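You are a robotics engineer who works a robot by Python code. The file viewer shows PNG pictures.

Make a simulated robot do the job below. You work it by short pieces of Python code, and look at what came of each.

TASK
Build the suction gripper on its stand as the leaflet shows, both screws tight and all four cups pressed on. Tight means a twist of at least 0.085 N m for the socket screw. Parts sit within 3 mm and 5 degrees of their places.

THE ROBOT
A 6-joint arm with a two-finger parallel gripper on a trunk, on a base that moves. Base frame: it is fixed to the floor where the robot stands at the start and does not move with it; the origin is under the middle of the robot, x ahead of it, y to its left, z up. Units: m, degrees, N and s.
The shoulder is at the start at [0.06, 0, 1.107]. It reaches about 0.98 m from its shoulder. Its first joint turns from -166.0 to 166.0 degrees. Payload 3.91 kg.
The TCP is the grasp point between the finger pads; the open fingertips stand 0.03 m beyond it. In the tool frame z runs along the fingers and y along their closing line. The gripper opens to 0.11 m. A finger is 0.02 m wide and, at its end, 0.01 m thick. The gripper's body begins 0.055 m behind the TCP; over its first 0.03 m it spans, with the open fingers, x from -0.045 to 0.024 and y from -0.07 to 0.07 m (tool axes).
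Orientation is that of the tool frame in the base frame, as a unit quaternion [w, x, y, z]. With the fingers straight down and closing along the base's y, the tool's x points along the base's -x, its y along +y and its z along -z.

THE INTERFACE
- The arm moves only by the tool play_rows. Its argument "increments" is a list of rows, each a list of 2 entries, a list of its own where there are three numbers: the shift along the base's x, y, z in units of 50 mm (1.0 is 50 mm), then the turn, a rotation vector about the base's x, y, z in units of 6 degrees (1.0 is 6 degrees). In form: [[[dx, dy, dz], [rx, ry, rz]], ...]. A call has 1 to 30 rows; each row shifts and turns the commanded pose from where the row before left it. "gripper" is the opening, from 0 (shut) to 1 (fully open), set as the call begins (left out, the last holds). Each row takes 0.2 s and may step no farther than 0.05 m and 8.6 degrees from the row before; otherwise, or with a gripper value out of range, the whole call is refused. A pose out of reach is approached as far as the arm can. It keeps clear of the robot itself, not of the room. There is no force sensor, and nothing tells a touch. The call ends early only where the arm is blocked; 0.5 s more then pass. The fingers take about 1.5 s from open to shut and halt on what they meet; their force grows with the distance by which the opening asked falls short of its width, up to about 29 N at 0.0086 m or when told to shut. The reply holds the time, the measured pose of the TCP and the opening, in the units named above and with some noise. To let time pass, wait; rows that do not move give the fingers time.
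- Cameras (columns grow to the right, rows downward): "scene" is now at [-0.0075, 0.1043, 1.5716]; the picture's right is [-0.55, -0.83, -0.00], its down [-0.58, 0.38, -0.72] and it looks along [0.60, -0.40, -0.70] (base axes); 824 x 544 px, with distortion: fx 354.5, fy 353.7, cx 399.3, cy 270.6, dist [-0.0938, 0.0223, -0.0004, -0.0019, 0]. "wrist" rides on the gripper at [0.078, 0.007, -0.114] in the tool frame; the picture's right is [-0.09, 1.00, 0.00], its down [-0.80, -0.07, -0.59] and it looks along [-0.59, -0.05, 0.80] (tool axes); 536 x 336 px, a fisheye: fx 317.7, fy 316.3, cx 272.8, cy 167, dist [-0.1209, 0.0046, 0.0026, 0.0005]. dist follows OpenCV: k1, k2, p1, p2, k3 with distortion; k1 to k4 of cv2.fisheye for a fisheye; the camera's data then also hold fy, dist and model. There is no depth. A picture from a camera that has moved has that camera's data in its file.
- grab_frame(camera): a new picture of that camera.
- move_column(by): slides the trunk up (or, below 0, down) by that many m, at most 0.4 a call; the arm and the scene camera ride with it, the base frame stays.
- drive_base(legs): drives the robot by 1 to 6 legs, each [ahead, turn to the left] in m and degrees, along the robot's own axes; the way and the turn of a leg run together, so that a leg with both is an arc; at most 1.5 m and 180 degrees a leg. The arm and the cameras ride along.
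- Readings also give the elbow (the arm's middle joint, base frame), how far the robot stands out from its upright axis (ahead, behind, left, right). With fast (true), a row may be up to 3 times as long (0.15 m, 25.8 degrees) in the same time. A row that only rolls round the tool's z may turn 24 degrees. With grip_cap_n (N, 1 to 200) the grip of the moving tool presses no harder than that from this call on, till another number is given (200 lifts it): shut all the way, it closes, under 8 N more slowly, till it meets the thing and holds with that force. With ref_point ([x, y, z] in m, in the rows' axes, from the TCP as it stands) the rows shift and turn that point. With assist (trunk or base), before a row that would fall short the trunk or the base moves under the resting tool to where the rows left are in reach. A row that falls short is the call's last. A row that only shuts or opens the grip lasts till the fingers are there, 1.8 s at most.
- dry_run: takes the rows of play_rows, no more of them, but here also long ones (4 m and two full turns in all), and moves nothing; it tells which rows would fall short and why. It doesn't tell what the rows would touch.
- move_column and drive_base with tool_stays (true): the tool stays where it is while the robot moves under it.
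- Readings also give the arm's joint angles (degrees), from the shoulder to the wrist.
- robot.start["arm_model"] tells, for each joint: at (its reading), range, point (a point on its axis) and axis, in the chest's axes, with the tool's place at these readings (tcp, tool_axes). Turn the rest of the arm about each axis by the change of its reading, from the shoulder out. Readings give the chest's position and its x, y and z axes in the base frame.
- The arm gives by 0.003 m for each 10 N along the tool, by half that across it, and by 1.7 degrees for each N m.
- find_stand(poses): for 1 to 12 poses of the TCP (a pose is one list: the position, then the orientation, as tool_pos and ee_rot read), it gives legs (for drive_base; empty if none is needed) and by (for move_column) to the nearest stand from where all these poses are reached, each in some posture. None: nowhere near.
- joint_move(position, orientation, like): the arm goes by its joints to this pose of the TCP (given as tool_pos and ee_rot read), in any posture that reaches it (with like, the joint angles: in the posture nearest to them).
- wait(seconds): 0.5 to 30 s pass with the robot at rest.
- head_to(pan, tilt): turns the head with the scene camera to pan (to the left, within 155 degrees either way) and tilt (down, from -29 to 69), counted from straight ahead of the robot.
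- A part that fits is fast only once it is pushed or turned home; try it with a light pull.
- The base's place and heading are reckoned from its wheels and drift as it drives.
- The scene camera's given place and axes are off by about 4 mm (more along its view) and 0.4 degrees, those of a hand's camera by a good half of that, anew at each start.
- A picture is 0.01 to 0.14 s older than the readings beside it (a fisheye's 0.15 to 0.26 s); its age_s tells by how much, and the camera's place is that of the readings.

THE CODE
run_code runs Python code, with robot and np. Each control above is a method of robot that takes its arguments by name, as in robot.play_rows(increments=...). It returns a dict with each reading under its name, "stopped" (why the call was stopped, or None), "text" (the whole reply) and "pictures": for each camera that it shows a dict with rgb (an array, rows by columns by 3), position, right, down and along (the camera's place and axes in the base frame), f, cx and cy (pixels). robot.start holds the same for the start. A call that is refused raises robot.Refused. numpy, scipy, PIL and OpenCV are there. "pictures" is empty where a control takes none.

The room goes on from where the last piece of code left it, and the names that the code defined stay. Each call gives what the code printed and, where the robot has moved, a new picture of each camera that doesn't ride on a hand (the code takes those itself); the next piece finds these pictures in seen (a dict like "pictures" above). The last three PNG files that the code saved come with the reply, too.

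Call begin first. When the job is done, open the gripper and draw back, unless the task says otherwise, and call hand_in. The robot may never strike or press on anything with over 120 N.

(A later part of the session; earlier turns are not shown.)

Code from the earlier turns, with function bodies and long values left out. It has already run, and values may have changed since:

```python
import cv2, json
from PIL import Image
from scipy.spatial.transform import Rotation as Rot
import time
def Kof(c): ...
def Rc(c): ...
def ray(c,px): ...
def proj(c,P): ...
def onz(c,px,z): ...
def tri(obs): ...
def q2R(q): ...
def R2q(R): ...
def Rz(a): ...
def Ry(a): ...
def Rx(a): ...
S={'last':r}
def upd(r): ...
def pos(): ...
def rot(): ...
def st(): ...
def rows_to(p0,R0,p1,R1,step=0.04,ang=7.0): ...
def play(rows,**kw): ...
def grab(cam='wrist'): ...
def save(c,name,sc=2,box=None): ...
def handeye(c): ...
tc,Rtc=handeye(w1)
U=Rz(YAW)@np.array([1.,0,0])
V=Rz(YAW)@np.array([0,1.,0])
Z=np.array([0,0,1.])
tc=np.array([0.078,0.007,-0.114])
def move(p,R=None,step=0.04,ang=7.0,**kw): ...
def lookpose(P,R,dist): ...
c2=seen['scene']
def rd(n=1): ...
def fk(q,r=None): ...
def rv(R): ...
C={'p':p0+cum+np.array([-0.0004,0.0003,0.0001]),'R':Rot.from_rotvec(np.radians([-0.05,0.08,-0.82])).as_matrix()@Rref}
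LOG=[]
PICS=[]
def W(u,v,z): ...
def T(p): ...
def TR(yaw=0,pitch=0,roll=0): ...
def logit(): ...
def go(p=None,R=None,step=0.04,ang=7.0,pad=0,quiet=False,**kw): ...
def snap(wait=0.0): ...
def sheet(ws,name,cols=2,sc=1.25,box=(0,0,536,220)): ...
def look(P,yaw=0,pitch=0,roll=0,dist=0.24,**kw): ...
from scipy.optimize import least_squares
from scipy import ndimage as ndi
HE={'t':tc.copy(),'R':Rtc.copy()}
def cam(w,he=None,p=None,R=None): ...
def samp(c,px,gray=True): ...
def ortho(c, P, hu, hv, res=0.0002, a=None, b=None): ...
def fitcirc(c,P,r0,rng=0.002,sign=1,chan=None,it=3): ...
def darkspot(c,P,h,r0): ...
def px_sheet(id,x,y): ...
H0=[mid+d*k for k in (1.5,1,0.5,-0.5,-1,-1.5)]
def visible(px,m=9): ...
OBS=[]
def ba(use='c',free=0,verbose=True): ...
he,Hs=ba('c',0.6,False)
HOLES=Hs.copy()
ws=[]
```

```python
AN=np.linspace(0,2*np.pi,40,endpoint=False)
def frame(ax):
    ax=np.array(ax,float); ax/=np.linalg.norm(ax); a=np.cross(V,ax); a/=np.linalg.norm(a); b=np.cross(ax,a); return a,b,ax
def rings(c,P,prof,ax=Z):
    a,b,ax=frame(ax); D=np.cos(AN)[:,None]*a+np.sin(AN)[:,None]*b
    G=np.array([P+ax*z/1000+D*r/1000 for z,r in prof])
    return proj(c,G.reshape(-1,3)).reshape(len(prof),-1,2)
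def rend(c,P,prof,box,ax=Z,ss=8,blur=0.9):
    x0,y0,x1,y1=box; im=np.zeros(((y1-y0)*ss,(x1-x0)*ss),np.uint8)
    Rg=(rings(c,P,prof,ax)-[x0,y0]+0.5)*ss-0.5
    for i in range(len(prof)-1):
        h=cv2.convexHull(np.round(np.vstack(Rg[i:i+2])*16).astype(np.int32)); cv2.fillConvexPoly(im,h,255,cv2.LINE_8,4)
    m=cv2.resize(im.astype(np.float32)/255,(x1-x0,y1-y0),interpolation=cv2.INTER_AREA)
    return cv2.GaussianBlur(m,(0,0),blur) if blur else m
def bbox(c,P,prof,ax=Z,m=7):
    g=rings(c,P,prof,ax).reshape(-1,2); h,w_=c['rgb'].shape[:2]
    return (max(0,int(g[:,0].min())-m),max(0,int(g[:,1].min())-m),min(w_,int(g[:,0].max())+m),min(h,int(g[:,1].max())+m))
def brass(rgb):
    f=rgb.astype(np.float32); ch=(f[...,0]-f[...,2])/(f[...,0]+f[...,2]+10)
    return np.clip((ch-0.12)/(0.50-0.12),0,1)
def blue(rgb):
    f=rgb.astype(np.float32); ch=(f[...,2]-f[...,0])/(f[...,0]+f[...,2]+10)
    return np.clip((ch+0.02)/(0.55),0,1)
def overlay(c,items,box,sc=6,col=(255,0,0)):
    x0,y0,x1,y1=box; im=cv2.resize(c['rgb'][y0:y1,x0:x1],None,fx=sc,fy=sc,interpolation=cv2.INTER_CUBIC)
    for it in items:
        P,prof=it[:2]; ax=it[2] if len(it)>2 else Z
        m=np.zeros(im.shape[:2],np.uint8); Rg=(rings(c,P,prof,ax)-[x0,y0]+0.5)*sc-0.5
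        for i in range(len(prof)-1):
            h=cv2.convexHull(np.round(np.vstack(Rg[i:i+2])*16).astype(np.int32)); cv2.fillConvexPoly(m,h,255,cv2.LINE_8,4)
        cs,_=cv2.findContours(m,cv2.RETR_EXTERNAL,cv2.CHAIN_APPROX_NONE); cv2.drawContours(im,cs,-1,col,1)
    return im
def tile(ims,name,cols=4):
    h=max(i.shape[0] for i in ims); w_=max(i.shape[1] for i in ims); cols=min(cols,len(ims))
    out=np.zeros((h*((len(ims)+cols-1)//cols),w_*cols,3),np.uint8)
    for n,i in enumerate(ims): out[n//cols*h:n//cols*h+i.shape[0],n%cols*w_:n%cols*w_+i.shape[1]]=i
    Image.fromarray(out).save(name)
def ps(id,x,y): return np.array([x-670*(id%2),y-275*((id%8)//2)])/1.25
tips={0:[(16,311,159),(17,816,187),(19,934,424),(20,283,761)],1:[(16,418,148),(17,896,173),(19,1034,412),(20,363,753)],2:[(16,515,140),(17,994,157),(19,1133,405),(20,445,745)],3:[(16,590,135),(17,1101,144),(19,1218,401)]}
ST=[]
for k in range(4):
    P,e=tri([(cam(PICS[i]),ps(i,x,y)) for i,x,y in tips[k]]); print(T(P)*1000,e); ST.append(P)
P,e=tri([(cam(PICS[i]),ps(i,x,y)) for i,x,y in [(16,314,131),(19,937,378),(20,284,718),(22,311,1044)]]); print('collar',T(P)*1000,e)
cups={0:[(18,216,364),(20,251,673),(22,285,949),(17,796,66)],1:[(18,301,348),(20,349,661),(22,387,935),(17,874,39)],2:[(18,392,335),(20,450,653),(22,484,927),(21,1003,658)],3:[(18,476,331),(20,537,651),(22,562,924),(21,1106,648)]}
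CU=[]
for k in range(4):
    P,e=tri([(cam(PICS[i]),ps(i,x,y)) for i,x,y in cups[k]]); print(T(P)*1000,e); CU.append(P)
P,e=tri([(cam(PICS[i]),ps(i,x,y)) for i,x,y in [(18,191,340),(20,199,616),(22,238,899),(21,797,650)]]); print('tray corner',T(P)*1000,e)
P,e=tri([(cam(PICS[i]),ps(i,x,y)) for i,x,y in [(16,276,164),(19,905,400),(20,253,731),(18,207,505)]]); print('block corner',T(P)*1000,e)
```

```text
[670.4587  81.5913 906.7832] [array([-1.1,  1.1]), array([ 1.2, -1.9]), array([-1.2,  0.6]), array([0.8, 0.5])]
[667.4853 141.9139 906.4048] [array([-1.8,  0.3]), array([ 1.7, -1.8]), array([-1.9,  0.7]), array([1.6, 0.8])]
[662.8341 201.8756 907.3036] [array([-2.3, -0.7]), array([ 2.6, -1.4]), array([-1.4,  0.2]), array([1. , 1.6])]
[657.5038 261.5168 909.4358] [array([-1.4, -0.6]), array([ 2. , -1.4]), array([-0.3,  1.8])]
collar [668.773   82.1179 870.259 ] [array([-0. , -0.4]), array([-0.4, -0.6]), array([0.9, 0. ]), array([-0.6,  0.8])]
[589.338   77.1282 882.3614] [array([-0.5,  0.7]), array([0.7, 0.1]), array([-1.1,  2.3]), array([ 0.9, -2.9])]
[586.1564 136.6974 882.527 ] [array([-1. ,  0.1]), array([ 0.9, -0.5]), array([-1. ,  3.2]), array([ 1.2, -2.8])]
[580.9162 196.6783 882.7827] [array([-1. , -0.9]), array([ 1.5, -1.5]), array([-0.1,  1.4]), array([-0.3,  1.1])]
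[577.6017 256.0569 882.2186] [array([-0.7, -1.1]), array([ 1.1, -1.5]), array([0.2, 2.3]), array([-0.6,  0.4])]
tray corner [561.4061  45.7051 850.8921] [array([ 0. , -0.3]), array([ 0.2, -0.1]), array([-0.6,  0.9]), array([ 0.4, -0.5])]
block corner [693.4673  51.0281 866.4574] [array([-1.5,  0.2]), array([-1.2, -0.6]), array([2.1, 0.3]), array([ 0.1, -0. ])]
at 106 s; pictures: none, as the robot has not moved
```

```python
tcs=np.array([w['mR'].T@(w['position']-w['mp']) for w in PICS]); print(tcs.mean(0)*1000,tcs.std(0)*1000)
Rs=Rot.from_matrix([w['mR'].T@Rc(w) for w in PICS]); Rm=Rs.mean(); print(np.degrees((Rs*Rm.inv()).as_rotvec()).std(0))
TCN=tcs.mean(0); RTN=Rm.as_matrix()
def srcs(w):
    Rw=Rc(w)@RTN.T; pf,Rf=fk(w['q'],{'chest axes':CH[0],'chest position':CH[1]})
    Rf=Rot.from_matrix(Rf).as_matrix()
    return [(w['cp'],w['cR']),(w['mp'],w['mR']),(w['position']-w['mR']@TCN,Rw),(pf,Rf)]
CH=(S['last']['chest axes'],S['last']['chest position'])
def mix(w,wp,wr):
    s=srcs(w); p=sum(a*x[0] for a,x in zip(wp,s))/sum(wp)
    r_=sum(a*rv(x[1]@w['cR'].T) for a,x in zip(wr,s))/sum(wr)
    return p,Rot.from_rotvec(np.radians(r_)).as_matrix()@w['cR']
for w in PICS: print(w['id'],*[np.round(T(x[0]-w['cp'])*1000,1) for x in srcs(w)[1:]],*[np.round(T(rv(x[1]@w['cR'].T)),2) for x in srcs(w)[1:]])
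bak=[(w['mp'],w['mR']) for w in PICS]
def trymix(wp,wr):
    new=[mix(w,wp,wr) for w in PICS]
    for w,n in zip(PICS,new): w['mp'],w['mR']=n
    print(wp,wr,end=' '); o=ba('m',0,False)
    for w,n in zip(PICS,bak): w['mp'],w['mR']=n
    return o
for wp,wr in [((0,1,0,0),(0,1,0,0)),((0,0,1,0),(0,0,1,0)),((0,0,0,1),(0,0,0,1)),((0,1,1,0),(0,1,1,0)),((0,1,1,1),(0,1,1,1)),((1,1,1,1),(1,1,1,1)),((1,1,1,0),(1,1,1,0))]: trymix(wp,wr)
```

```text
[  77.5818    7.269  -114.37  ] [0.7596 1.1828 0.8278]
[0.093  0.0789 0.0825]
0 [-1.3  0.9 -0. ] [-2.2  1.2  0. ] [-1.   1.  -1.4] [ 0.    0.   -0.33] [-0.02 -0.01 -0.26] [-0.    0.02 -0.33]
1 [0.1 1.1 0.5] [-0.7  0.8  0.5] [-0.8  0.4 -0.8] [0.19 0.08 0.05] [ 0.24  0.05 -0.03] [0.29 0.14 0.02]
2 [-1.6  1.   0.4] [-1.8  1.1 -0.4] [-0.7  0.5 -0.4] [ 0.36 -0.06  0.01] [ 0.18 -0.03  0.1 ] [ 0.33 -0.13  0.01]
3 [ 0.1  0.1 -0.8] [-1.5  0.9 -0.3] [-0.3  1.  -2. ] [ 0.02 -0.11  0.12] [-0.03 -0.05  0.05] [-0.01 -0.08  0.07]
4 [-0.   2.  -0.3] [-0.3  1.5 -0.1] [-0.3  0.4 -1.7] [-0.14 -0.08  0.24] [-0.13 -0.01  0.14] [-0.09  0.12  0.14]
5 [-0.2  1.3 -0.7] [ 0.3  1.1 -0.4] [-0.3  0.4 -1.8] [-0.16 -0.02 -0.07] [ 0.02  0.15 -0.02] [-0.1   0.21 -0.07]
6 [-0.5  0.1  0.5] [-1.8  0.1  0.1] [-1.  -0.3 -1.3] [-0.06  0.1   0.16] [ 0.   -0.02  0.13] [-0.    0.02 -0.03]
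7 [1.1 1.3 0.6] [-0.2  1.9 -0.3] [ 0.2 -0.1 -0.4] [0.22 0.06 0.09] [ 0.1   0.16 -0.01] [0.07 0.13 0.01]
8 [ 0.4 -0.8  0. ] [ 0.7 -0.   0.3] [ 0.2 -0.2 -1.3] [0.07 0.13 0.1 ] [0.19 0.09 0.02] [ 0.09  0.2  -0.01]
9 [ 0.7 -0.7 -0.2] [0.9 0.3 0.1] [ 0.7 -0.2 -1.4] [ 0.41 -0.02 -0.21] [ 0.36  0.07 -0.25] [ 0.31  0.13 -0.28]
10 [-0.  -0.4  0.3] [ 1.1 -0.3 -1.1] [ 0.3 -0.4 -1.7] [ 0.09 -0.07 -0.07] [0.08 0.   0.03] [0.08 0.12 0.01]
11 [ 1.8 -0.1  0.9] [ 2.8  0.6 -0.2] [ 1.9 -0.  -0.3] [-0.08  0.14 -0.33] [-0.05  0.27 -0.27] [-0.09  0.22 -0.17]
12 [ 1.  -2.2 -0.8] [0.4 0.2 0.2] [ 1.1 -1.1 -1.4] [ 0.22  0.23 -0.13] [ 0.19  0.29 -0.13] [ 0.23  0.33 -0.21]
13 [ 0.9 -1.3  0.5] [ 1.4  0.2 -1. ] [ 1.1 -0.  -1.5] [-0.07  0.21 -0.27] [-0.16  0.21 -0.22] [-0.13  0.2  -0.19]
14 [ 0.  -1.4 -0.5] [ 0.8 -1.4  0. ] [ 1.2 -1.3 -1.4] [-0.   -0.3  -0.28] [ 0.08 -0.26 -0.23] [ 0.11 -0.2  -0.26]
15 [-0.3  1.6 -1.1] [-1.7  1.9  0.1] [-0.8  1.7 -1.3] [ 0.05 -0.01  0.12] [0.22 0.11 0.01] [0.19 0.04 0.05]
16 [-0.8 -0.3 -2.9] [-0.6  0.2 -2.1] [-0.2 -0.2 -3.2] [-0.02  0.11 -0.11] [-0.08 -0.   -0.08] [-0.05  0.11 -0.03]
17 [-2.6  2.6 -0.9] [-2.3  2.8 -1.1] [-2.2  2.3 -2. ] [-0.02  0.11 -0.11] [-0.03  0.11 -0.06] [-0.07  0.1  -0.03]
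18 [-0.4  1.  -0.6] [-1.1  1.4 -0.4] [-0.2  0.6 -1.6] [-0.25  0.01 -0.03] [-0.19  0.06 -0.07] [-0.18  0.03 -0.13]
19 [-1.  -0.1  1.8] [-0.5  0.3  1.8] [-0.4 -0.7  0.4] [-0.07 -0.02 -0.02] [-0.12 -0.1  -0.09] [-0.06 -0.14  0.01]
20 [-0.6  0.   1.4] [-1.5  3.3  1.9] [-0.7  2.   0.4] [-0.07 -0.02 -0.02] [-0.03 -0.09  0.02] [-0.11 -0.14  0.06]
21 [ 0.3 -0.1 -0.6] [0.  1.6 0.6] [ 0.3  0.4 -1.1] [ 0.15 -0.21 -0.33] [ 0.2  -0.3  -0.29] [ 0.19 -0.2  -0.33]
22 [-0.3  1.3  0.8] [-0.3 -0.2 -0. ] [-0.2  0.1 -1.4] [ 0.37 -0.17 -0.22] [ 0.19 -0.21 -0.37] [ 0.22 -0.19 -0.3 ]
23 [-0.7  1.3 -0.7] [-2.9  1.4  0.5] [-0.9  0.8 -1.2] [-0.31  0.15  0.01] [-0.32  0.19  0.22] [-0.38  0.24  0.19]
(0, 1, 0, 0) (0, 1, 0, 0) m 0 rms px 0.6227621370082055 he [ 1.1486 -1.3886 -2.4936 -0.3135  0.0964 -0.5367] sd [0.1334 0.1365 0.1636 0.0283 0.0294 0.0338 0.0735 0.0764 0.1295]
(0, 0, 1, 0) (0, 0, 1, 0) m 0 rms px 0.6469615323613369 he [ 0.6629  1.0851 -2.0617 -0.0069  0.0889 -0.0351] sd [0.132  0.1347 0.1627 0.0282 0.0292 0.0338 0.0731 0.0758 0.1288]
(0, 0, 0, 1) (0, 0, 0, 1) m 0 rms px 0.32210175846432326 he [ 0.2762  0.3247 -0.9277 -0.154   0.1159  0.1562] sd [0.1313 0.1338 0.1616 0.0281 0.0292 0.0337 0.0728 0.0755 0.1284]
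(0, 1, 1, 0) (0, 1, 1, 0) m 0 rms px 0.5096994596957907 he [ 0.8693 -0.1467 -2.1912 -0.1597  0.0929 -0.2846] sd [0.1326 0.1355 0.1631 0.0282 0.0293 0.0338 0.0732 0.0761 0.1291]
(0, 1, 1, 1) (0, 1, 1, 1) m 0 rms px 0.3623684119909267 he [ 0.6526  0.0066 -1.7219 -0.1584  0.1008 -0.1382] sd [0.1321 0.1349 0.1625 0.0282 0.0292 0.0338 0.0731 0.0758 0.1289]
(1, 1, 1, 1) (1, 1, 1, 1) m 0 rms px 0.32208383430443166 he [ 0.5467 -0.4458 -1.3754 -0.2501  0.1072 -0.1479] sd [0.1318 0.1345 0.1623 0.0282 0.0292 0.0337 0.0729 0.0757 0.1286]
(1, 1, 1, 0) (1, 1, 1, 0) m 0 rms px 0.4016278407444368 he [ 0.65   -0.7    -1.5569 -0.2816  0.104  -0.2491] sd [0.132  0.1348 0.1625 0.0282 0.0292 0.0338 0.073  0.0758 0.1287]
at 106 s; pictures: none, as the robot has not moved
```

```python
WP=(0.7,1,1,5); WR=(0.3,1,1,4)
he,Hs=trymix(WP,WR); HE.update(he); HOLES=Hs.copy(); print(T(HOLES)*1000)
for w in PICS: w['bp'],w['bR']=mix(w,WP,WR)
_snap=snap
def snap(wait=0.3):
    w=_snap(wait); w['bp'],w['bR']=mix(w,WP,WR); return w
def stemprof(x): # z from collar bottom
    rc,hc,rb,hb,rt,ht=x
    return [(0,rc),(hc-0.4,rc),(hc,rc-0.4),(hc,rb),(hb-0.6,rb),(hb,rb-0.8),(hb,rt),(ht-1.2,rt),(ht,rt-1.0)]
def fitrev(items,P0,x0,proff,maskf,fix=False,vsd=0.4):
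    # items: (pic id, object index); common shape, common base height; small per-view shift
    ids=sorted(set(i for i,k in items)); n=len(P0); nx=len(x0)
    boxes=[bbox(cam(PICS[i]),P0[k],proff(x0)) for i,k in items]
    Ms=[maskf(PICS[i]['rgb'][b[1]:b[3],b[0]:b[2]]) for (i,k),b in zip(items,boxes)]
    def un(x):
        Ps=[P0[k]+W(x[2*k],x[2*k+1],x[2*n])/1000 for k in range(n)]
        return Ps,np.array(x0)+(0 if fix else 1)*x[2*n+1:2*n+1+nx],x[2*n+1+nx:].reshape(-1,3)
    def f(x):
        Ps,sh,dv=un(x); res=[]
        for (i,k),b,M in zip(items,boxes,Ms):
            res.append((rend(cam(PICS[i]),Ps[k]-dv[ids.index(i)]/1000,proff(sh),b)-M).ravel())
        res.append(dv.ravel()/vsd*0.5); res.append(x[2*n+1:2*n+1+nx]*0.1)
        return np.concatenate(res)
    x=np.zeros(2*n+1+nx+3*len(ids))
    for it in range(7):
        r0=f(x); J=np.array([(f(x+e*0.15)-f(x-e*0.15))/0.3 for e in np.eye(len(x))]).T
        dx=-np.linalg.solve(J.T@J+1e-3*np.eye(len(x)),J.T@r0); x+=np.clip(dx,-1.5,1.5)
        if np.abs(dx).max()<0.03: break
    Ps,sh,dv=un(x); print('rms',np.sqrt(np.mean(f(x)**2)),'shape',sh,'\n',T(np.array(Ps))*1000,'\nviews',np.round(dv,1).tolist())
    return Ps,sh,[overlay(cam(PICS[i]),[(Ps[k]-dv[ids.index(i)]/1000,proff(sh))],b,5) for (i,k),b in zip(items,boxes)]
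P0=[np.array([p[0],p[1],0.8665]) for p in ST]
t0=time.time()
items=[(16,0),(16,1),(17,2),(17,3),(17,0),(19,0),(19,1),(19,2),(19,3),(20,0),(20,1),(20,2),(18,1),(18,2),(23,1),(23,2)]
ST,shs,ims=fitrev(items,P0,[7.5,3,5,31,3,41],stemprof,brass); tile(ims,'a.png',6); print(time.time()-t0)
```

```text
(0.7, 1, 1, 5) (0.3, 1, 1, 4) m 0 rms px 0.26191997308818316 he [ 0.4352  0.0156 -1.1913 -0.1874  0.111   0.0104] sd [0.1316 0.1342 0.162  0.0282 0.0292 0.0337 0.0729 0.0756 0.1285]
[[ 657.0587  -62.4581  933.7763]
 [ 658.8343  -94.5917  933.6778]
 [ 660.6396 -126.6226  933.6847]
 [ 664.2013 -190.7397  933.6436]
 [ 665.9925 -222.8167  933.6004]
 [ 667.8038 -254.9563  933.6372]]
rms 0.10206998384137074 shape [ 8.0004  1.6971  4.8    29.7489  2.3703 40.1661] 
 [[668.3859  81.9242 870.356 ]
 [665.0185 141.9904 870.356 ]
 [661.6253 202.1128 870.356 ]
 [658.2749 262.2235 870.356 ]] 
views [[0.1, 0.0, 0.1], [0.3, 0.0, -0.1], [-0.1, 0.1, 0.1], [-0.3, -0.0, -0.2], [-0.3, -0.0, 0.0], [0.0, -0.3, 0.2]]
13.5438973903656
at 106 s; pictures: a.png
```

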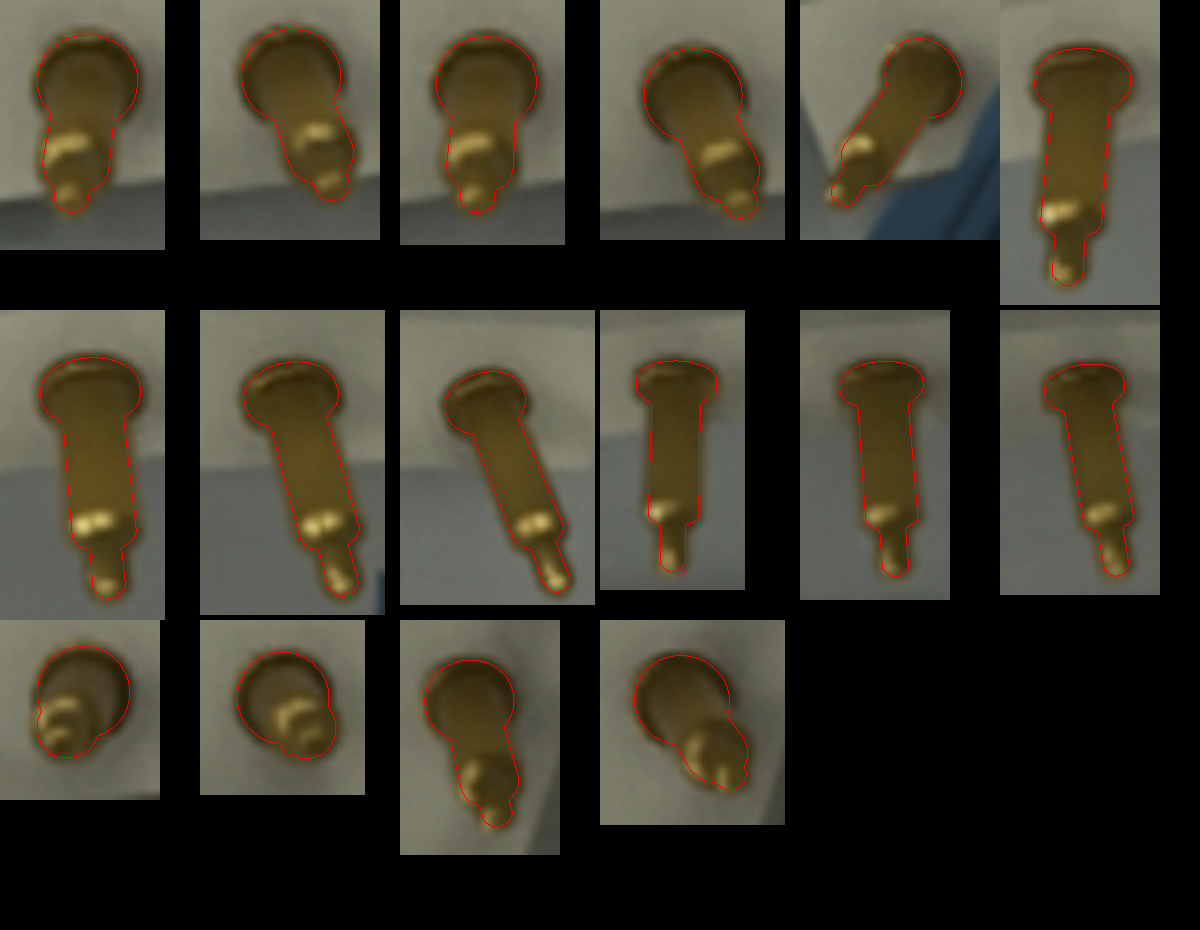

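```python
def cupprof(x): # z from neck bottom
    rn,hn,r1,h1,r2,h2,rl,hl=x
    return [(0,rn),(hn,rn),(h1,r1),((h1+h2)/2,r1-3),(h2,r2),((h2+hl)/2,r2-3),(hl-0.5,rl),(hl,rl)]
P0=[np.array([p[0],p[1],0.853]) for p in CU]
items=[(18,0),(18,1),(18,2),(18,3),(20,0),(20,1),(20,2),(20,3),(21,1),(21,2),(21,3),(22,0),(22,1),(17,0),(17,1),(23,0),(23,1),(23,2)]
CU,shc,ims=fitrev(items,P0,[6,10,12,15,12,22,15,31],cupprof,blue); tile(ims,'a.png',4)
ws=[]
go(W(0.60,0.12,1.06),TR(0)); go(W(0.60,-0.42,1.06),TR(0))
for P,yaw,pitch,roll,dist in [(W(0.59,-0.42,0.875),0,0,0,0.21),(W(0.59,-0.42,0.875),0,-35,0,0.21),(W(0.59,-0.53,0.875),0,-30,0,0.21),(W(0.59,-0.50,0.875),0,20,0,0.22),(W(0.71,-0.48,0.885),0,20,0,0.25),(W(0.71,-0.48,0.885),0,-30,0,0.24),(W(0.71,-0.43,0.885),0,0,0,0.22),(W(0.71,-0.54,0.885),0,0,0,0.22)]:
    ws.append(look(P,yaw,pitch,roll,dist))
sheet(ws,'b.png')
tile([cv2.resize(w['rgb'][30:170,170:380],None,fx=3.2,fy=3.2,interpolation=cv2.INTER_CUBIC) for w in ws[:4]],'c.png',2)
```

```text
rms 0.041056875203029246 shape [ 6.8991 10.035  13.1626 14.137  13.8166 21.1024 15.7428 30.7733] 
 [[588.2963  77.4952 853.1643]
 [585.0213 137.5614 853.1643]
 [581.6983 197.626  853.1643]
 [578.3311 257.649  853.1643]] 
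views [[0.3, 0.2, -0.1], [-0.3, 0.2, 0.0], [0.1, -0.1, -0.3], [-0.0, 0.2, 0.0], [0.0, -0.6, 0.3], [0.1, -0.1, 0.1]]
t 109.0 cmd(uvz mm) [ 600.  120. 1060.] err [-0.6 -1.2  1.7] rerr [ 0.15 -0.21 -0.45] gap 0.1098
t 112.3 cmd(uvz mm) [ 600. -420. 1060.] err [-0.9 -1.3  1.4] rerr [ 0.39 -0.29 -0.11] gap 0.1098
t 113.3 cmd(uvz mm) [ 584.9 -419.   953.7] err [-0.7  0.4  2.3] rerr [ 0.15 -0.21 -0.22] gap 0.1098
t 115.5 cmd(uvz mm) [ 540.7 -419.   936.5] err [-0.9  0.6  0.7] rerr [-0.04 -0.23 -0.25] gap 0.1098
t 117.1 cmd(uvz mm) [ 546.2 -529.   940.6] err [-0.9 -1.3  1.9] rerr [ 0.31 -0.11 -0.05] gap 0.1098
t 119.6 cmd(uvz mm) [ 611.5 -498.7  960.7] err [-2.  -1.6  1.2] rerr [-0.21  0.02 -0.22] gap 0.1098
t 121.3 cmd(uvz mm) [ 729.8 -477.5 1000.6] err [-2.   0.6  0.6] rerr [ 0.01  0.05 -0.26] gap 0.1098
t 123.8 cmd(uvz mm) [ 642.2 -477.9  968.5] err [-2.7  0.8  1.6] rerr [ 0.12 -0.14 -0.22] gap 0.1098
t 125.7 cmd(uvz mm) [ 700.9 -428.7  972.9] err [-3.2 -0.6  2.6] rerr [-0.29 -0.39  0.01] gap 0.1098
t 127.2 cmd(uvz mm) [ 700.9 -538.7  972.9] err [-2.   2.3  3.7] rerr [0.21 0.15 0.01] gap 0.1098
at 128 s; pictures: scene, a.png, b.png, c.png
```

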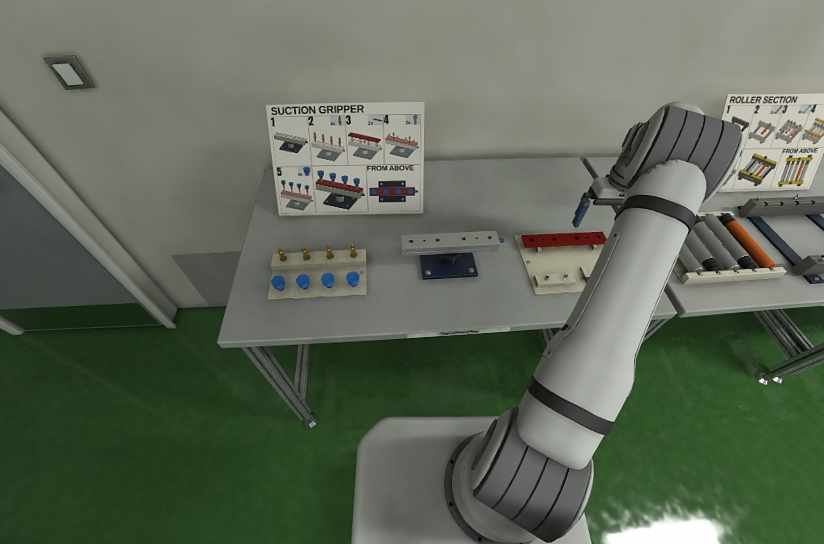

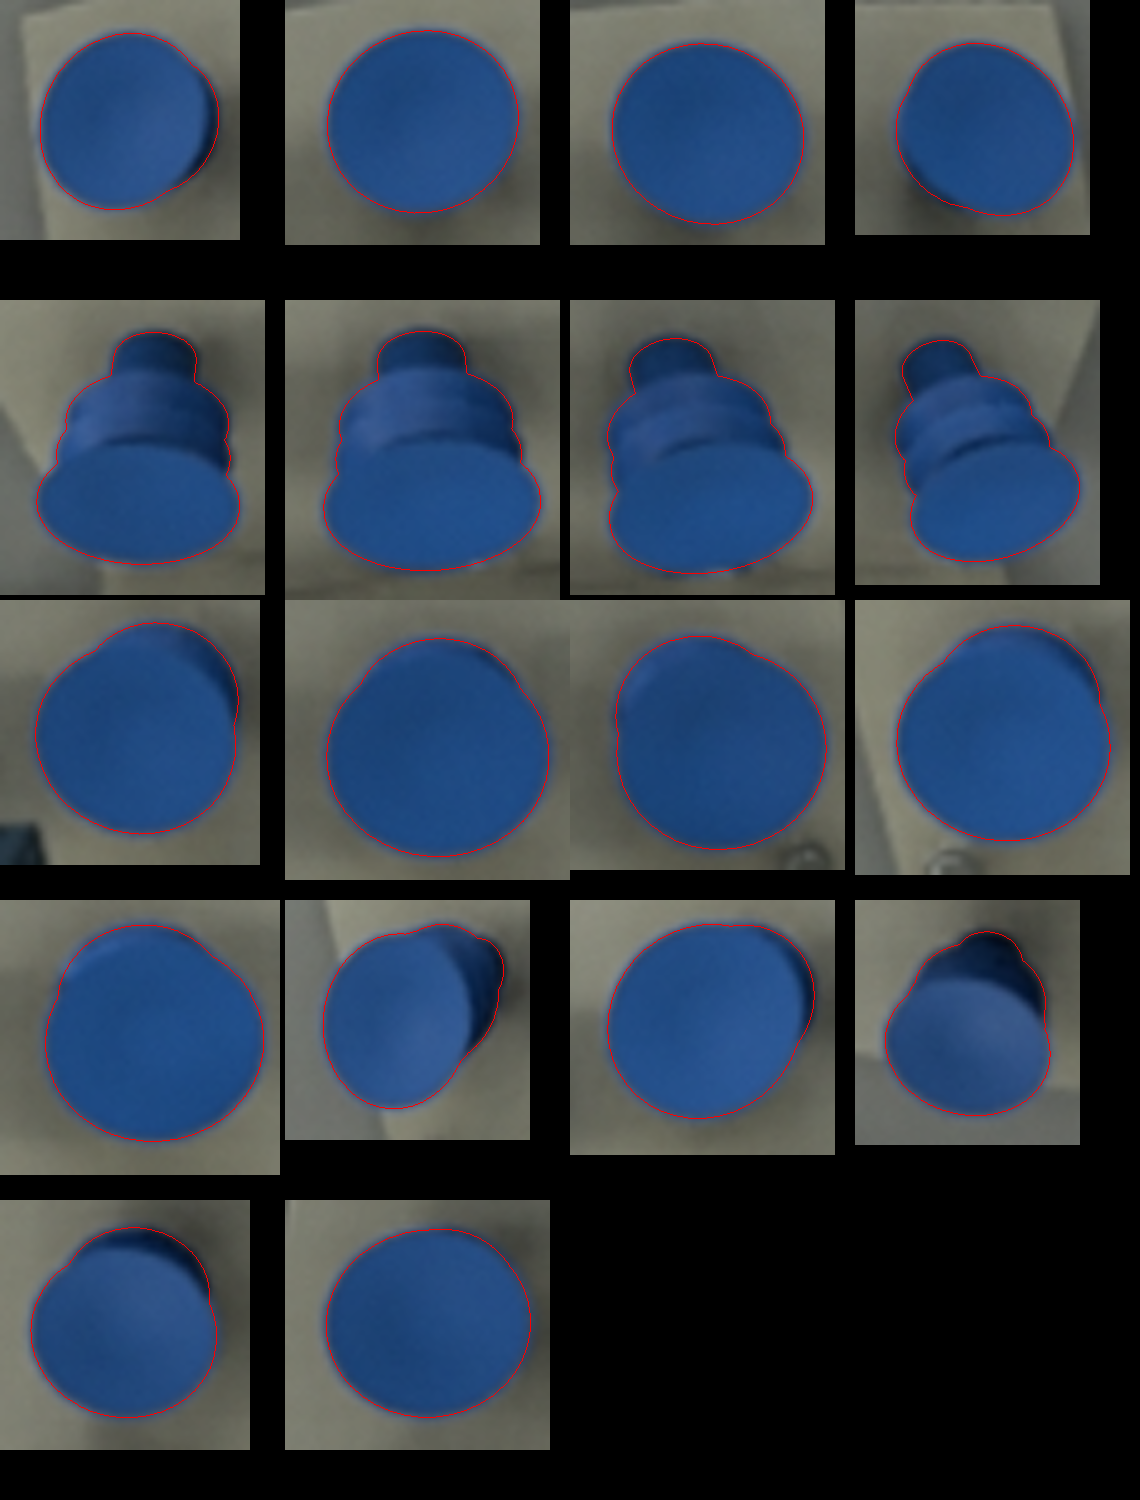

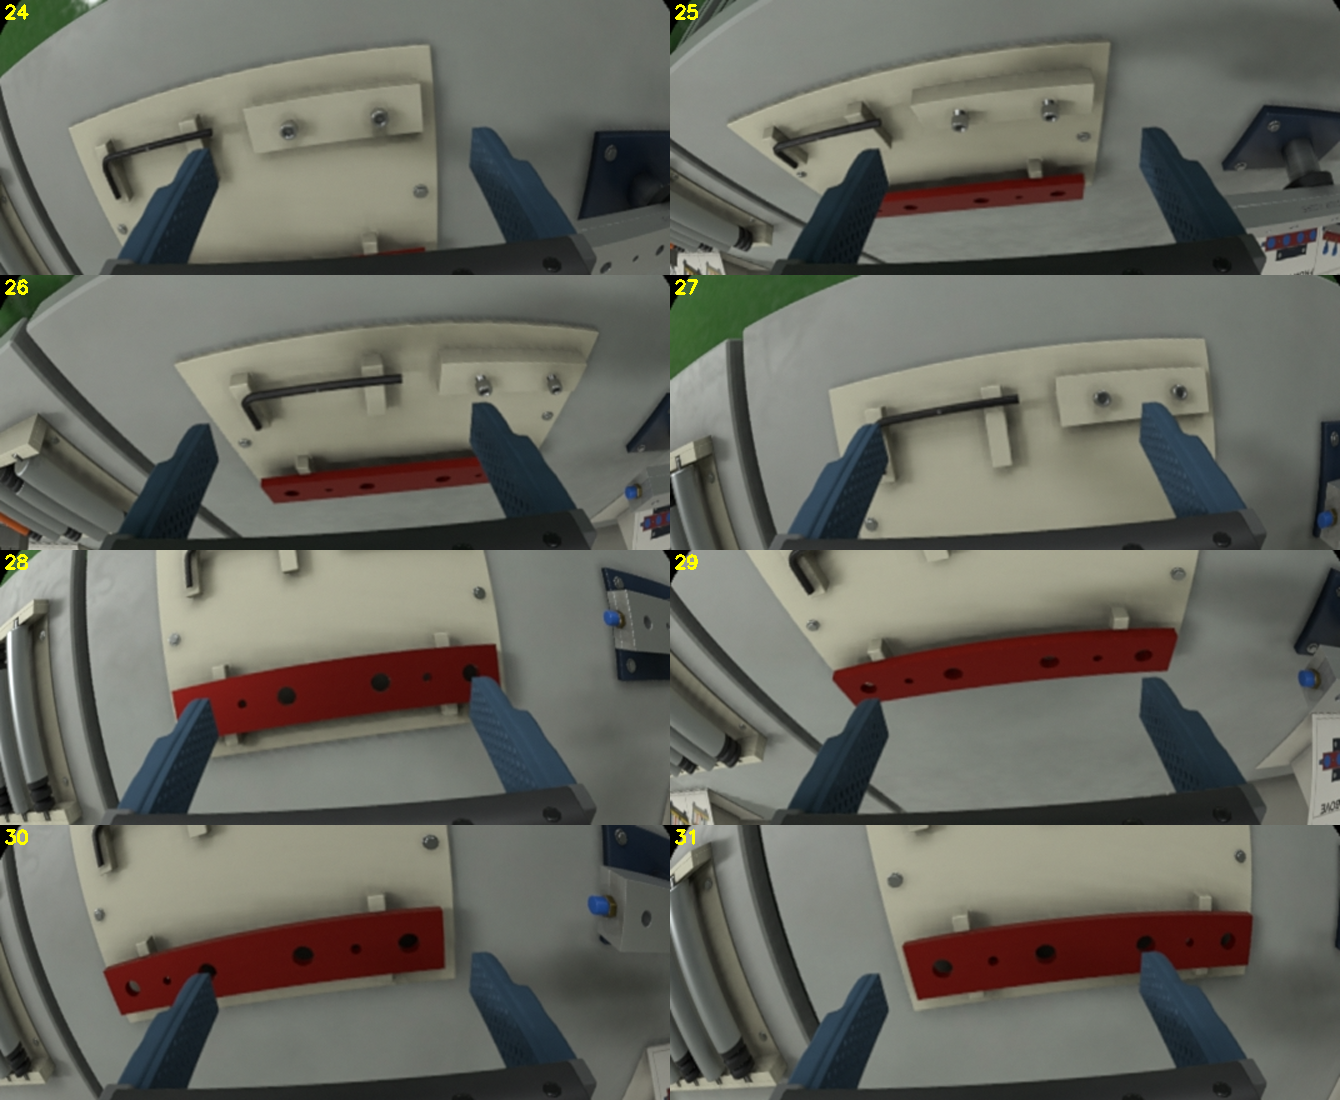

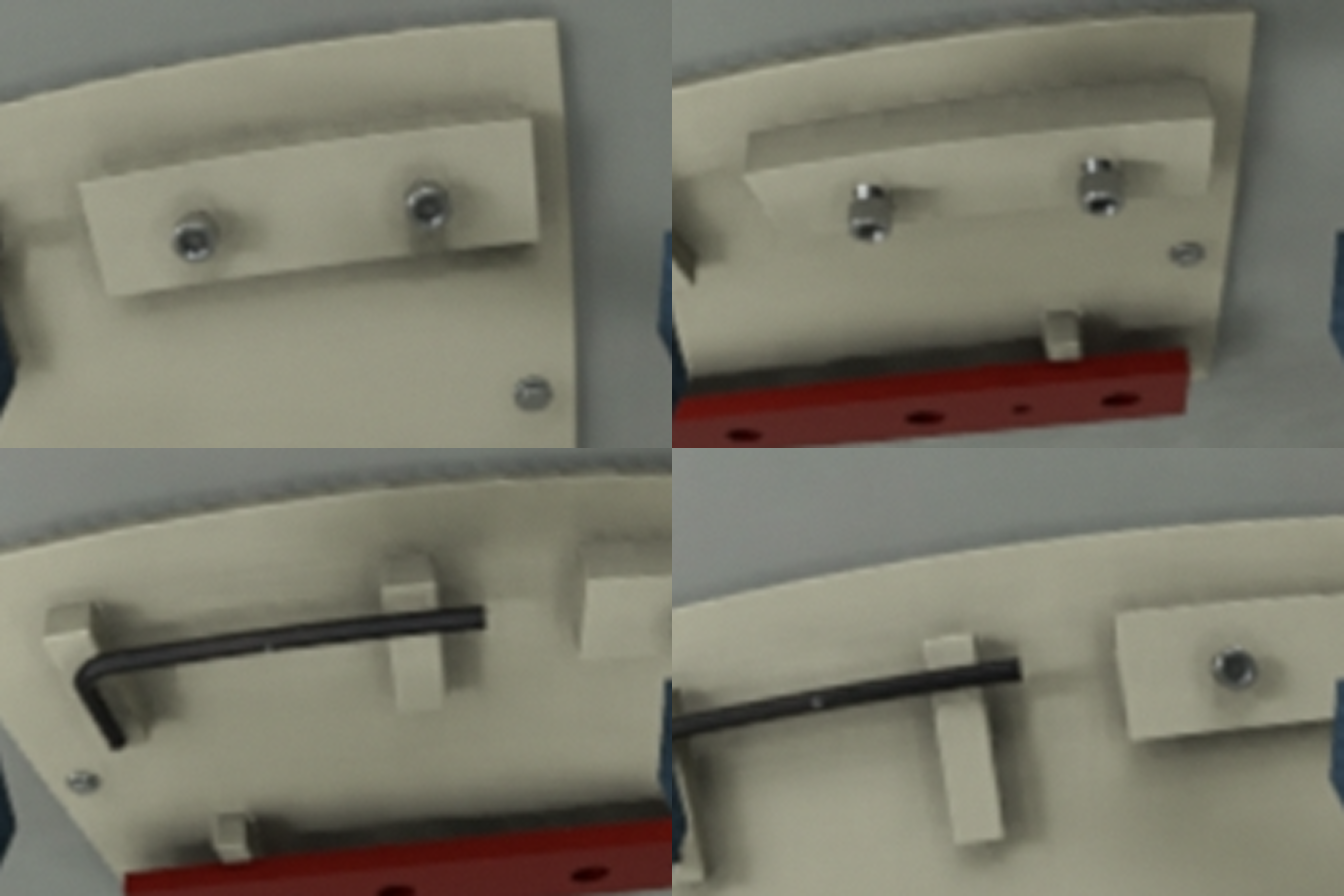

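```python
WP=(0,1,1,5); WR=(0,1,1,4)
def toolcam(w): 
    return cam(w,p=np.zeros(3),R=np.eye(3))
def drawfingers(w,box,sc=6,gap=None):
    c=toolcam(w); g=(w['gap'] if gap is None else gap)/2
    x0,y0,x1,y1=box; im=cv2.resize(w['rgb'][y0:y1,x0:x1],None,fx=sc,fy=sc,interpolation=cv2.INTER_CUBIC)
    im=np.clip((im/255.)**0.7*255,0,255).astype(np.uint8)
    for s in(-1,1):
        pts=[(0.01,s*g,-0.02),(0.01,s*g,0.03),(-0.01,s*g,0.03),(-0.01,s*g,-0.02)]
        q=(proj(c,pts)-[x0,y0]+0.5)*sc-0.5; cv2.polylines(im,[np.round(q*16).astype(np.int32)],False,(255,0,0),1,cv2.LINE_AA,4)
        q=(proj(c,[(0.01,s*g,0.03),(0.01,s*(g+0.01),0.03),(0.01,s*(g+0.01),0.01)])-[x0,y0]+0.5)*sc-0.5; cv2.polylines(im,[np.round(q*16).astype(np.int32)],False,(255,255,0),1,cv2.LINE_AA,4)
    return im
def grip(gap,n=1,**kw):
    r=upd(robot.play_rows(increments=[[[0,0,0],[0,0,0]]]*n,gripper=float(np.clip(gap/0.11,0,1)),**kw)); return r['finger_gap']
go(W(0.60,-0.42,1.06),TR(0)); go(W(0.60,-0.0,1.06),TR(0))
a=snap(); print(grip(0.03)); b=snap(); print(grip(0.0)); c_=snap(); print(a['gap'],b['gap'],c_['gap'])
tile([drawfingers(a,(110,95,210,195)),drawfingers(a,(350,85,450,185)),drawfingers(b,(220,85,330,195)),drawfingers(c_,(220,85,330,195))],'a.png',2)
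print(grip(0.035))
```

```text
t 129.2 cmd(uvz mm) [ 600. -420. 1060.] err [0.4 0.7 1.1] rerr [ 0.03 -0.23  0.01] gap 0.1098
t 131.9 cmd(uvz mm) [ 600.    0. 1060.] err [-2.  -1.1  0.5] rerr [-0.23 -0.03  0.12] gap 0.1098
Traceback (most recent call last):
  File "code22", line 17, in <module>
    a=snap(); print(grip(0.03)); b=snap(); print(grip(0.0)); c_=snap(); print(a['gap'],b['gap'],c_['gap'])
  File "code20", line 7, in snap
    w=_snap(wait); w['bp'],w['bR']=mix(w,WP,WR); return w
  File "code12", line 20, in snap
    if wait: upd(robot.wait(seconds=wait))
                 ~~~~~~~~~~^^^^^^^^^^^^^^
Refused: 0.3 is not a number from 0.5 to 30
at 132 s; pictures: scene
```

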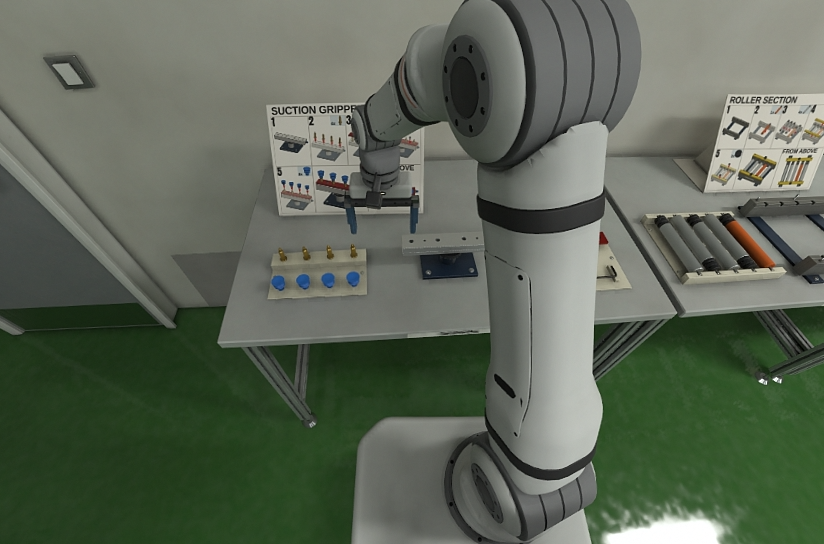

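```python
def snap(wait=0.5):
    w=_snap(wait); w['bp'],w['bR']=mix(w,WP,WR); return w
a=snap(); print(grip(0.03)); b=snap(); print(grip(0.0)); c_=snap(); print(a['gap'],b['gap'],c_['gap'])
tile([drawfingers(a,(110,95,210,195)),drawfingers(a,(350,85,450,185)),drawfingers(b,(220,85,330,195)),drawfingers(c_,(220,85,330,195))],'a.png',2)
print(grip(0.035))
FP=[a,b,c_]
```

```text
0.0302
0.0
0.1098 0.0302 0.0
0.0349
at 137 s; pictures: scene, a.png
```

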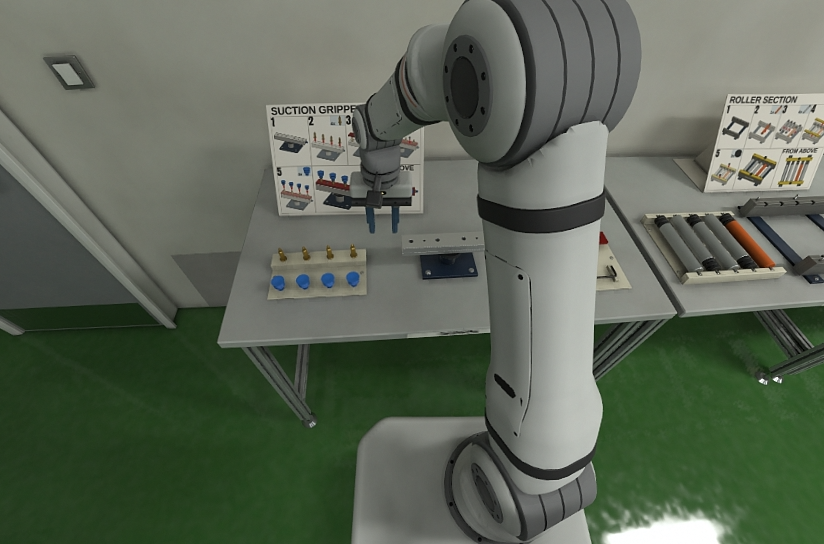

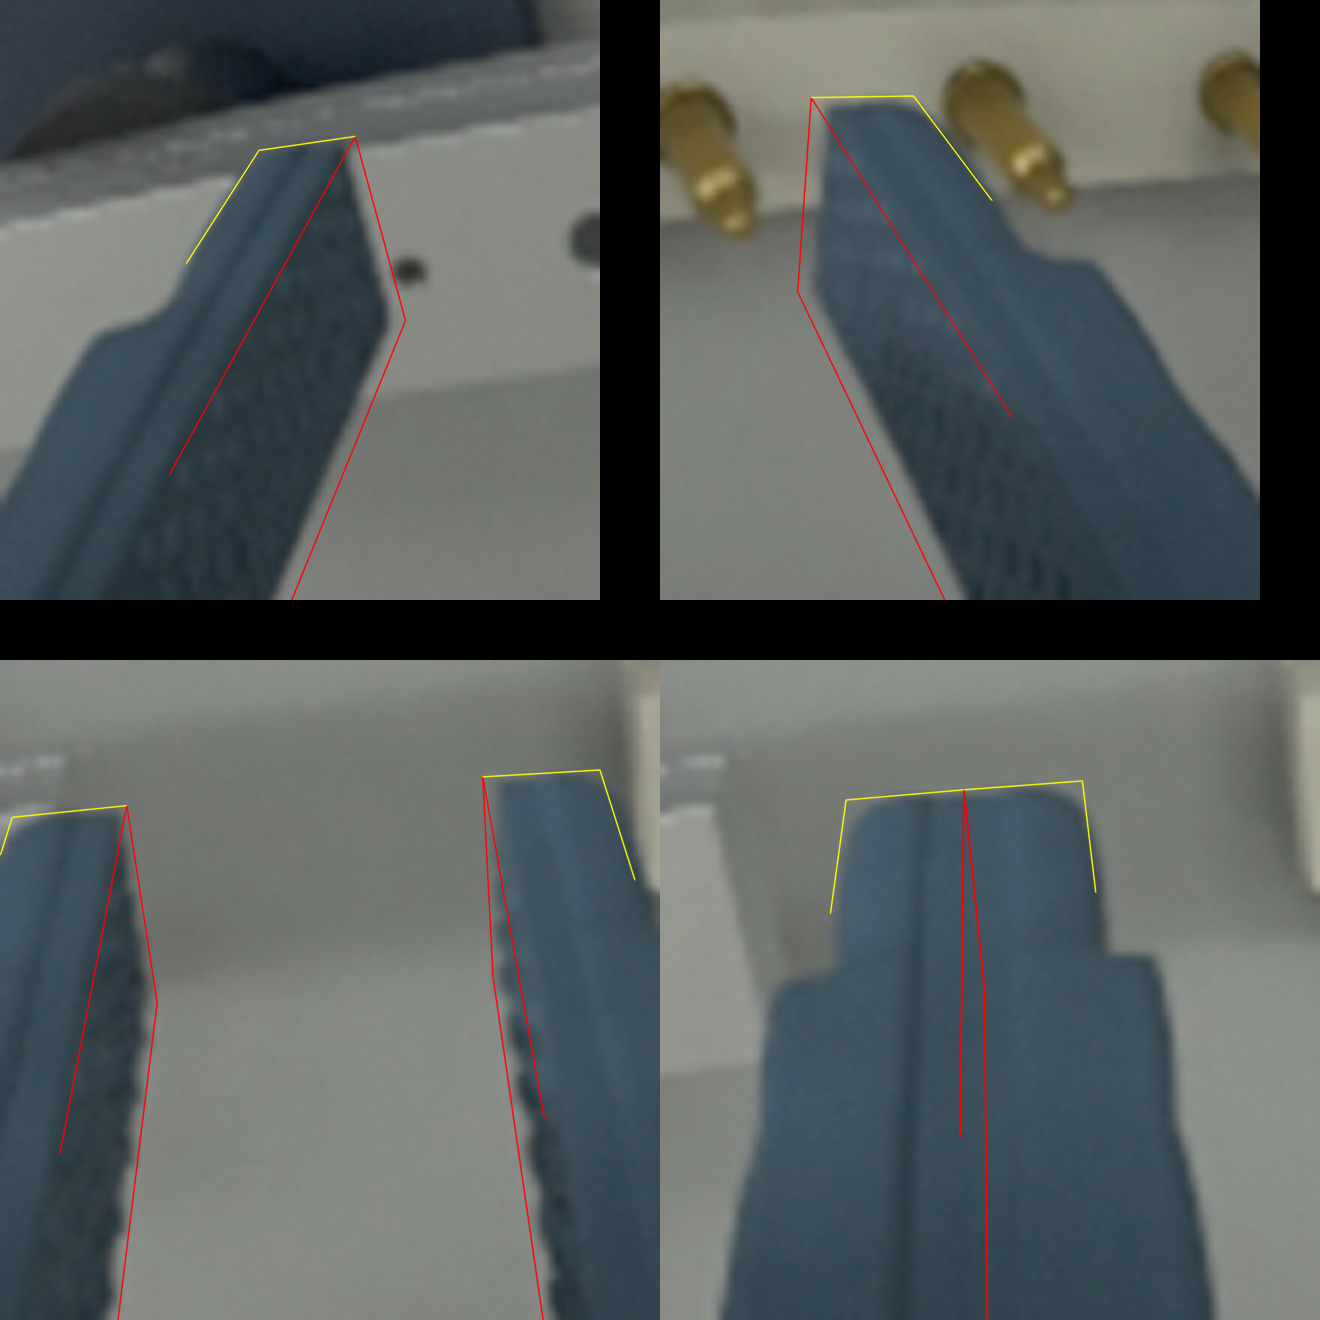

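```python
BY=3.25
RB=TR(BY)
def best():
    # pose estimate without a picture
    pf,Rf=fk(S['last']['joint angles'],{'chest axes':CH[0],'chest position':CH[1]}); Rf=Rot.from_matrix(Rf).as_matrix()
    return pf*5/7+pos()*2/7, Rot.from_rotvec(np.radians(rv(rot()@Rf.T)*0.25)).as_matrix()@Rf
def rebase():
    C['p'],C['R']=best()
def rel(d=(0,0,0),dR=None,**kw):
    return go(C['p']+np.array(d),C['R'] if dR is None else dR@C['R'],**kw)
def goto(p,R=None,tol=0.0004,rtol=0.2,n=3,step=0.04,ang=7,quiet=False,**kw):
    R=RB if R is None else R; p=np.array(p,float)
    for i in range(n+1):
        bp,bR=best(); e=bp-p; er=rv(bR@R.T)
        if i==n or (np.abs(T(e)).max()<tol and np.abs(er).max()<rtol): break
        k=1.0 if i==0 else 0.8
        rel(-e*k,Rot.from_rotvec(np.radians(-er*k)).as_matrix(),step=step,ang=ang,quiet=True,**kw)
    if not quiet: print('t',S['last']['time_s'],'at',np.round(T(bp)*1000,1),'err',np.round(T(e)*1000,1),np.round(T(er),2),'tries',i,'cmd-off',np.round(T(C['p']-bp)*1000,1),'gap',S['last']['finger_gap'])
def fingermask(w,box,xlo=0.0,grow=1.5):
    c=toolcam(w); g=w['gap']/2+0.0008; x0,y0,x1,y1=box; m=np.zeros((y1-y0,x1-x0),np.uint8)
    for s in(-1,1):
        pts=[(x,s*y,z) for x in(xlo,0.010) for y in(g,g+0.011) for z in(-0.05,0.030)]
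        q=proj(c,pts)-[x0,y0]; cv2.fillConvexPoly(m,cv2.convexHull(np.round(q*16).astype(np.int32)),1,cv2.LINE_8,4)
    return ndi.distance_transform_edt(m==0)>grow if m.any() else m==0
def fit1(w,P,prof,maskf,dofs='uv',ax=None,c=None,occl=True,piv=0.0,it=8,wfun=None):
    c=c or cam(w); ax=Z if ax is None else ax; P=np.array(P,float)
    b=bbox(c,P,prof,ax,9); M=maskf(w['rgb'][b[1]:b[3],b[0]:b[2]]); wt=fingermask(w,b) if occl else np.ones_like(M)
    if wfun: wt=wt*wfun(b)
    def un(x):
        Q=P.copy(); a=np.array(ax,float)
        for d,val in zip(dofs,x):
            if d in 'uvz': Q=Q+{'u':U,'v':V,'z':Z}[d]*val/1000
            else: da={'a':U,'b':V}[d]*np.radians(val*2); a=a+da; Q=Q-da*piv
        return Q,a/np.linalg.norm(a)
    def f(x,bl):
        Q,a=un(x); m=rend(c,Q,prof,b,a); 
        r_=(m-M)*wt
        return (cv2.GaussianBlur(r_.astype(np.float32),(0,0),bl) if bl else r_).ravel()
    x=np.zeros(len(dofs))
    for k in range(it):
        bl=[3,2,1][k] if k<3 else 0
        r0=f(x,bl); J=np.array([(f(x+e*0.15,bl)-f(x-e*0.15,bl))/0.3 for e in np.eye(len(x))]).T
        dx=-np.linalg.solve(J.T@J+1e-3*np.eye(len(x)),J.T@r0); x+=np.clip(dx,-2,2)
    Q,a=un(x)
    return Q,a,overlay(c,[(Q,prof,a)],b,6),float(np.sqrt(np.mean(f(x,0)**2)))
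def intool(w,P): return w['bR'].T@(P-w['bp'])*1000
SPROF=stemprof(shs)
print(grip(0.030))
k=0; G=ST[k]+Z*0.038
goto(G+Z*0.045,n=2); w=snap(); P,a,im1,e=fit1(w,ST[k],SPROF,brass); print(T(P-ST[k])*1000,intool(w,P),e)
G=P+Z*0.038
goto(G,step=0.012); w=snap(); P,a,im2,e=fit1(w,ST[k],SPROF,brass); print(T(P-ST[k])*1000,intool(w,P),e)
tile([im1,im2],'a.png'); save(w,'b.png',2)
```

```text
0.0298
t 139.2 at [669.1  83.  953.5] err [0.7 1.1 0.1] [-0.1  -0.08  0.36] tries 2 cmd-off [-0.6  1.6 -1.2] gap 0.0298
[0.5148 0.543  0.    ] [-0.1447 -0.558  83.2271] 0.14851351082324982
t 142.0 at [668.5  82.7 908.9] err [-0.4  0.3  0.5] [-0.16  0.03  0.29] tries 3 cmd-off [ 1.1  0.2 -1.2] gap 0.0298
[0.4197 0.6971 0.    ] [-0.1398 -0.5954 37.8994] 0.16329151391983032
at 142 s; pictures: scene, a.png, b.png
```

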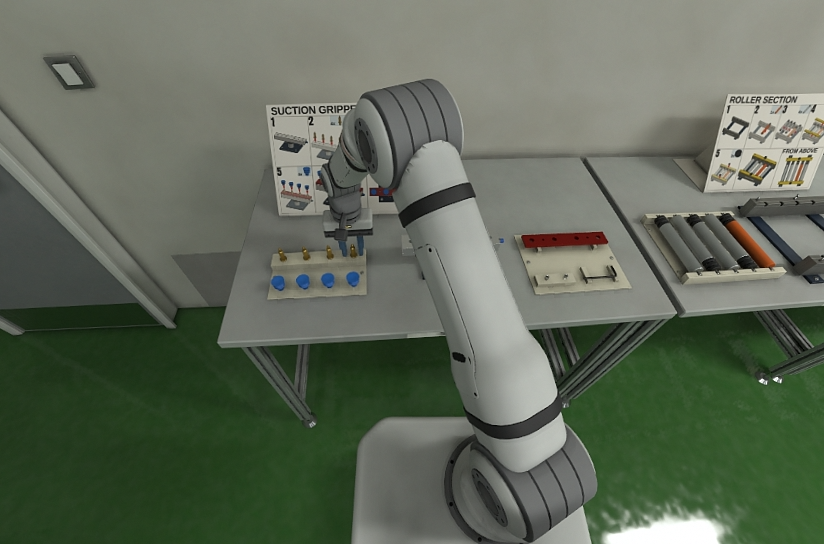

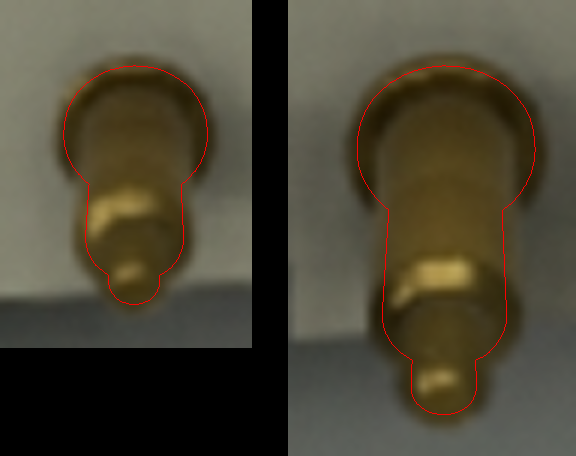

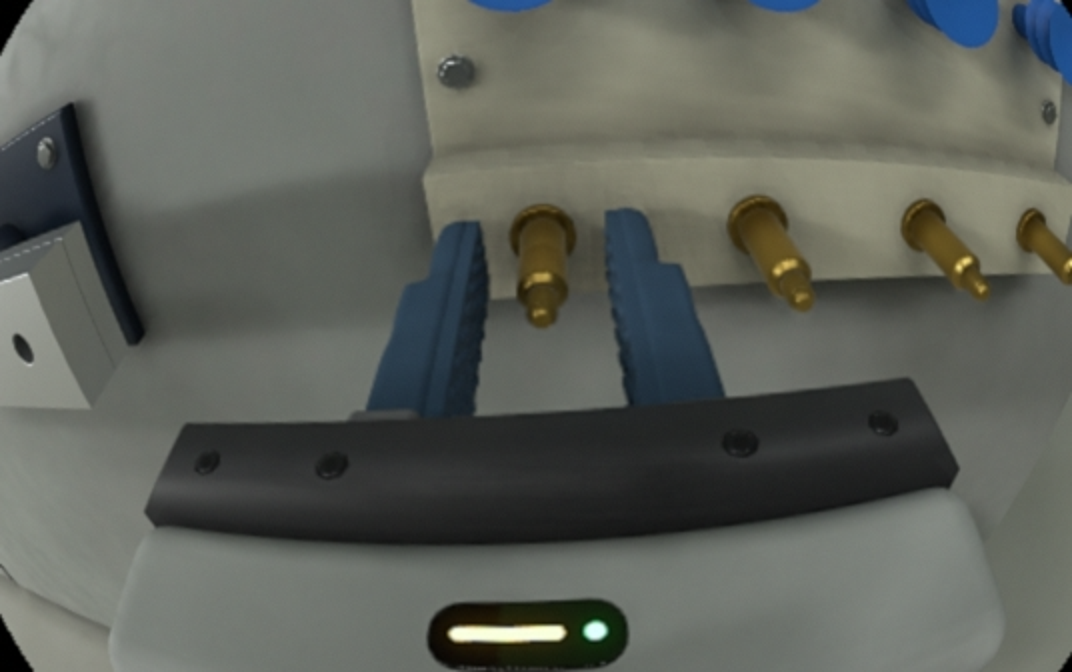

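```python
print(grip(0.0,grip_cap_n=25)); w0=snap()
rel(Z*0.006); rel(Z*0.03,step=0.008); w1_=snap(); rel(Z*0.04); w=snap()
tile([cv2.resize(x['rgb'][70:190,225:320],None,fx=4.5,fy=4.5,interpolation=cv2.INTER_CUBIC) for x in (w0,w1_,w)],'a.png')
P,a,im,e=fit1(w,w['bp']+w['bR']@np.array([0,0,0.038]),SPROF,brass,'uva'); print(intool(w,P),T(a),e); tile([im],'b.png')
```

```text
0.0105
t 145.0 cmd(uvz mm) [669.5  82.9 913.6] err [-1.4  0.2  2. ] rerr [-0.14 -0.14 -0.1 ] gap 0.0105
t 146.1 cmd(uvz mm) [669.5  82.9 943.6] err [-0.6 -0.6  1.9] rerr [-0.11 -0.25 -0.1 ] gap 0.0105
t 147.3 cmd(uvz mm) [669.5  82.9 983.6] err [0.4 1.2 1.5] rerr [-0.14 -0.14 -0.1 ] gap 0.0105
[ 1.2884  0.2076 38.0047] [ 0.035  -0.      0.9994] 0.18076679110527039
at 148 s; pictures: scene, a.png, b.png
```

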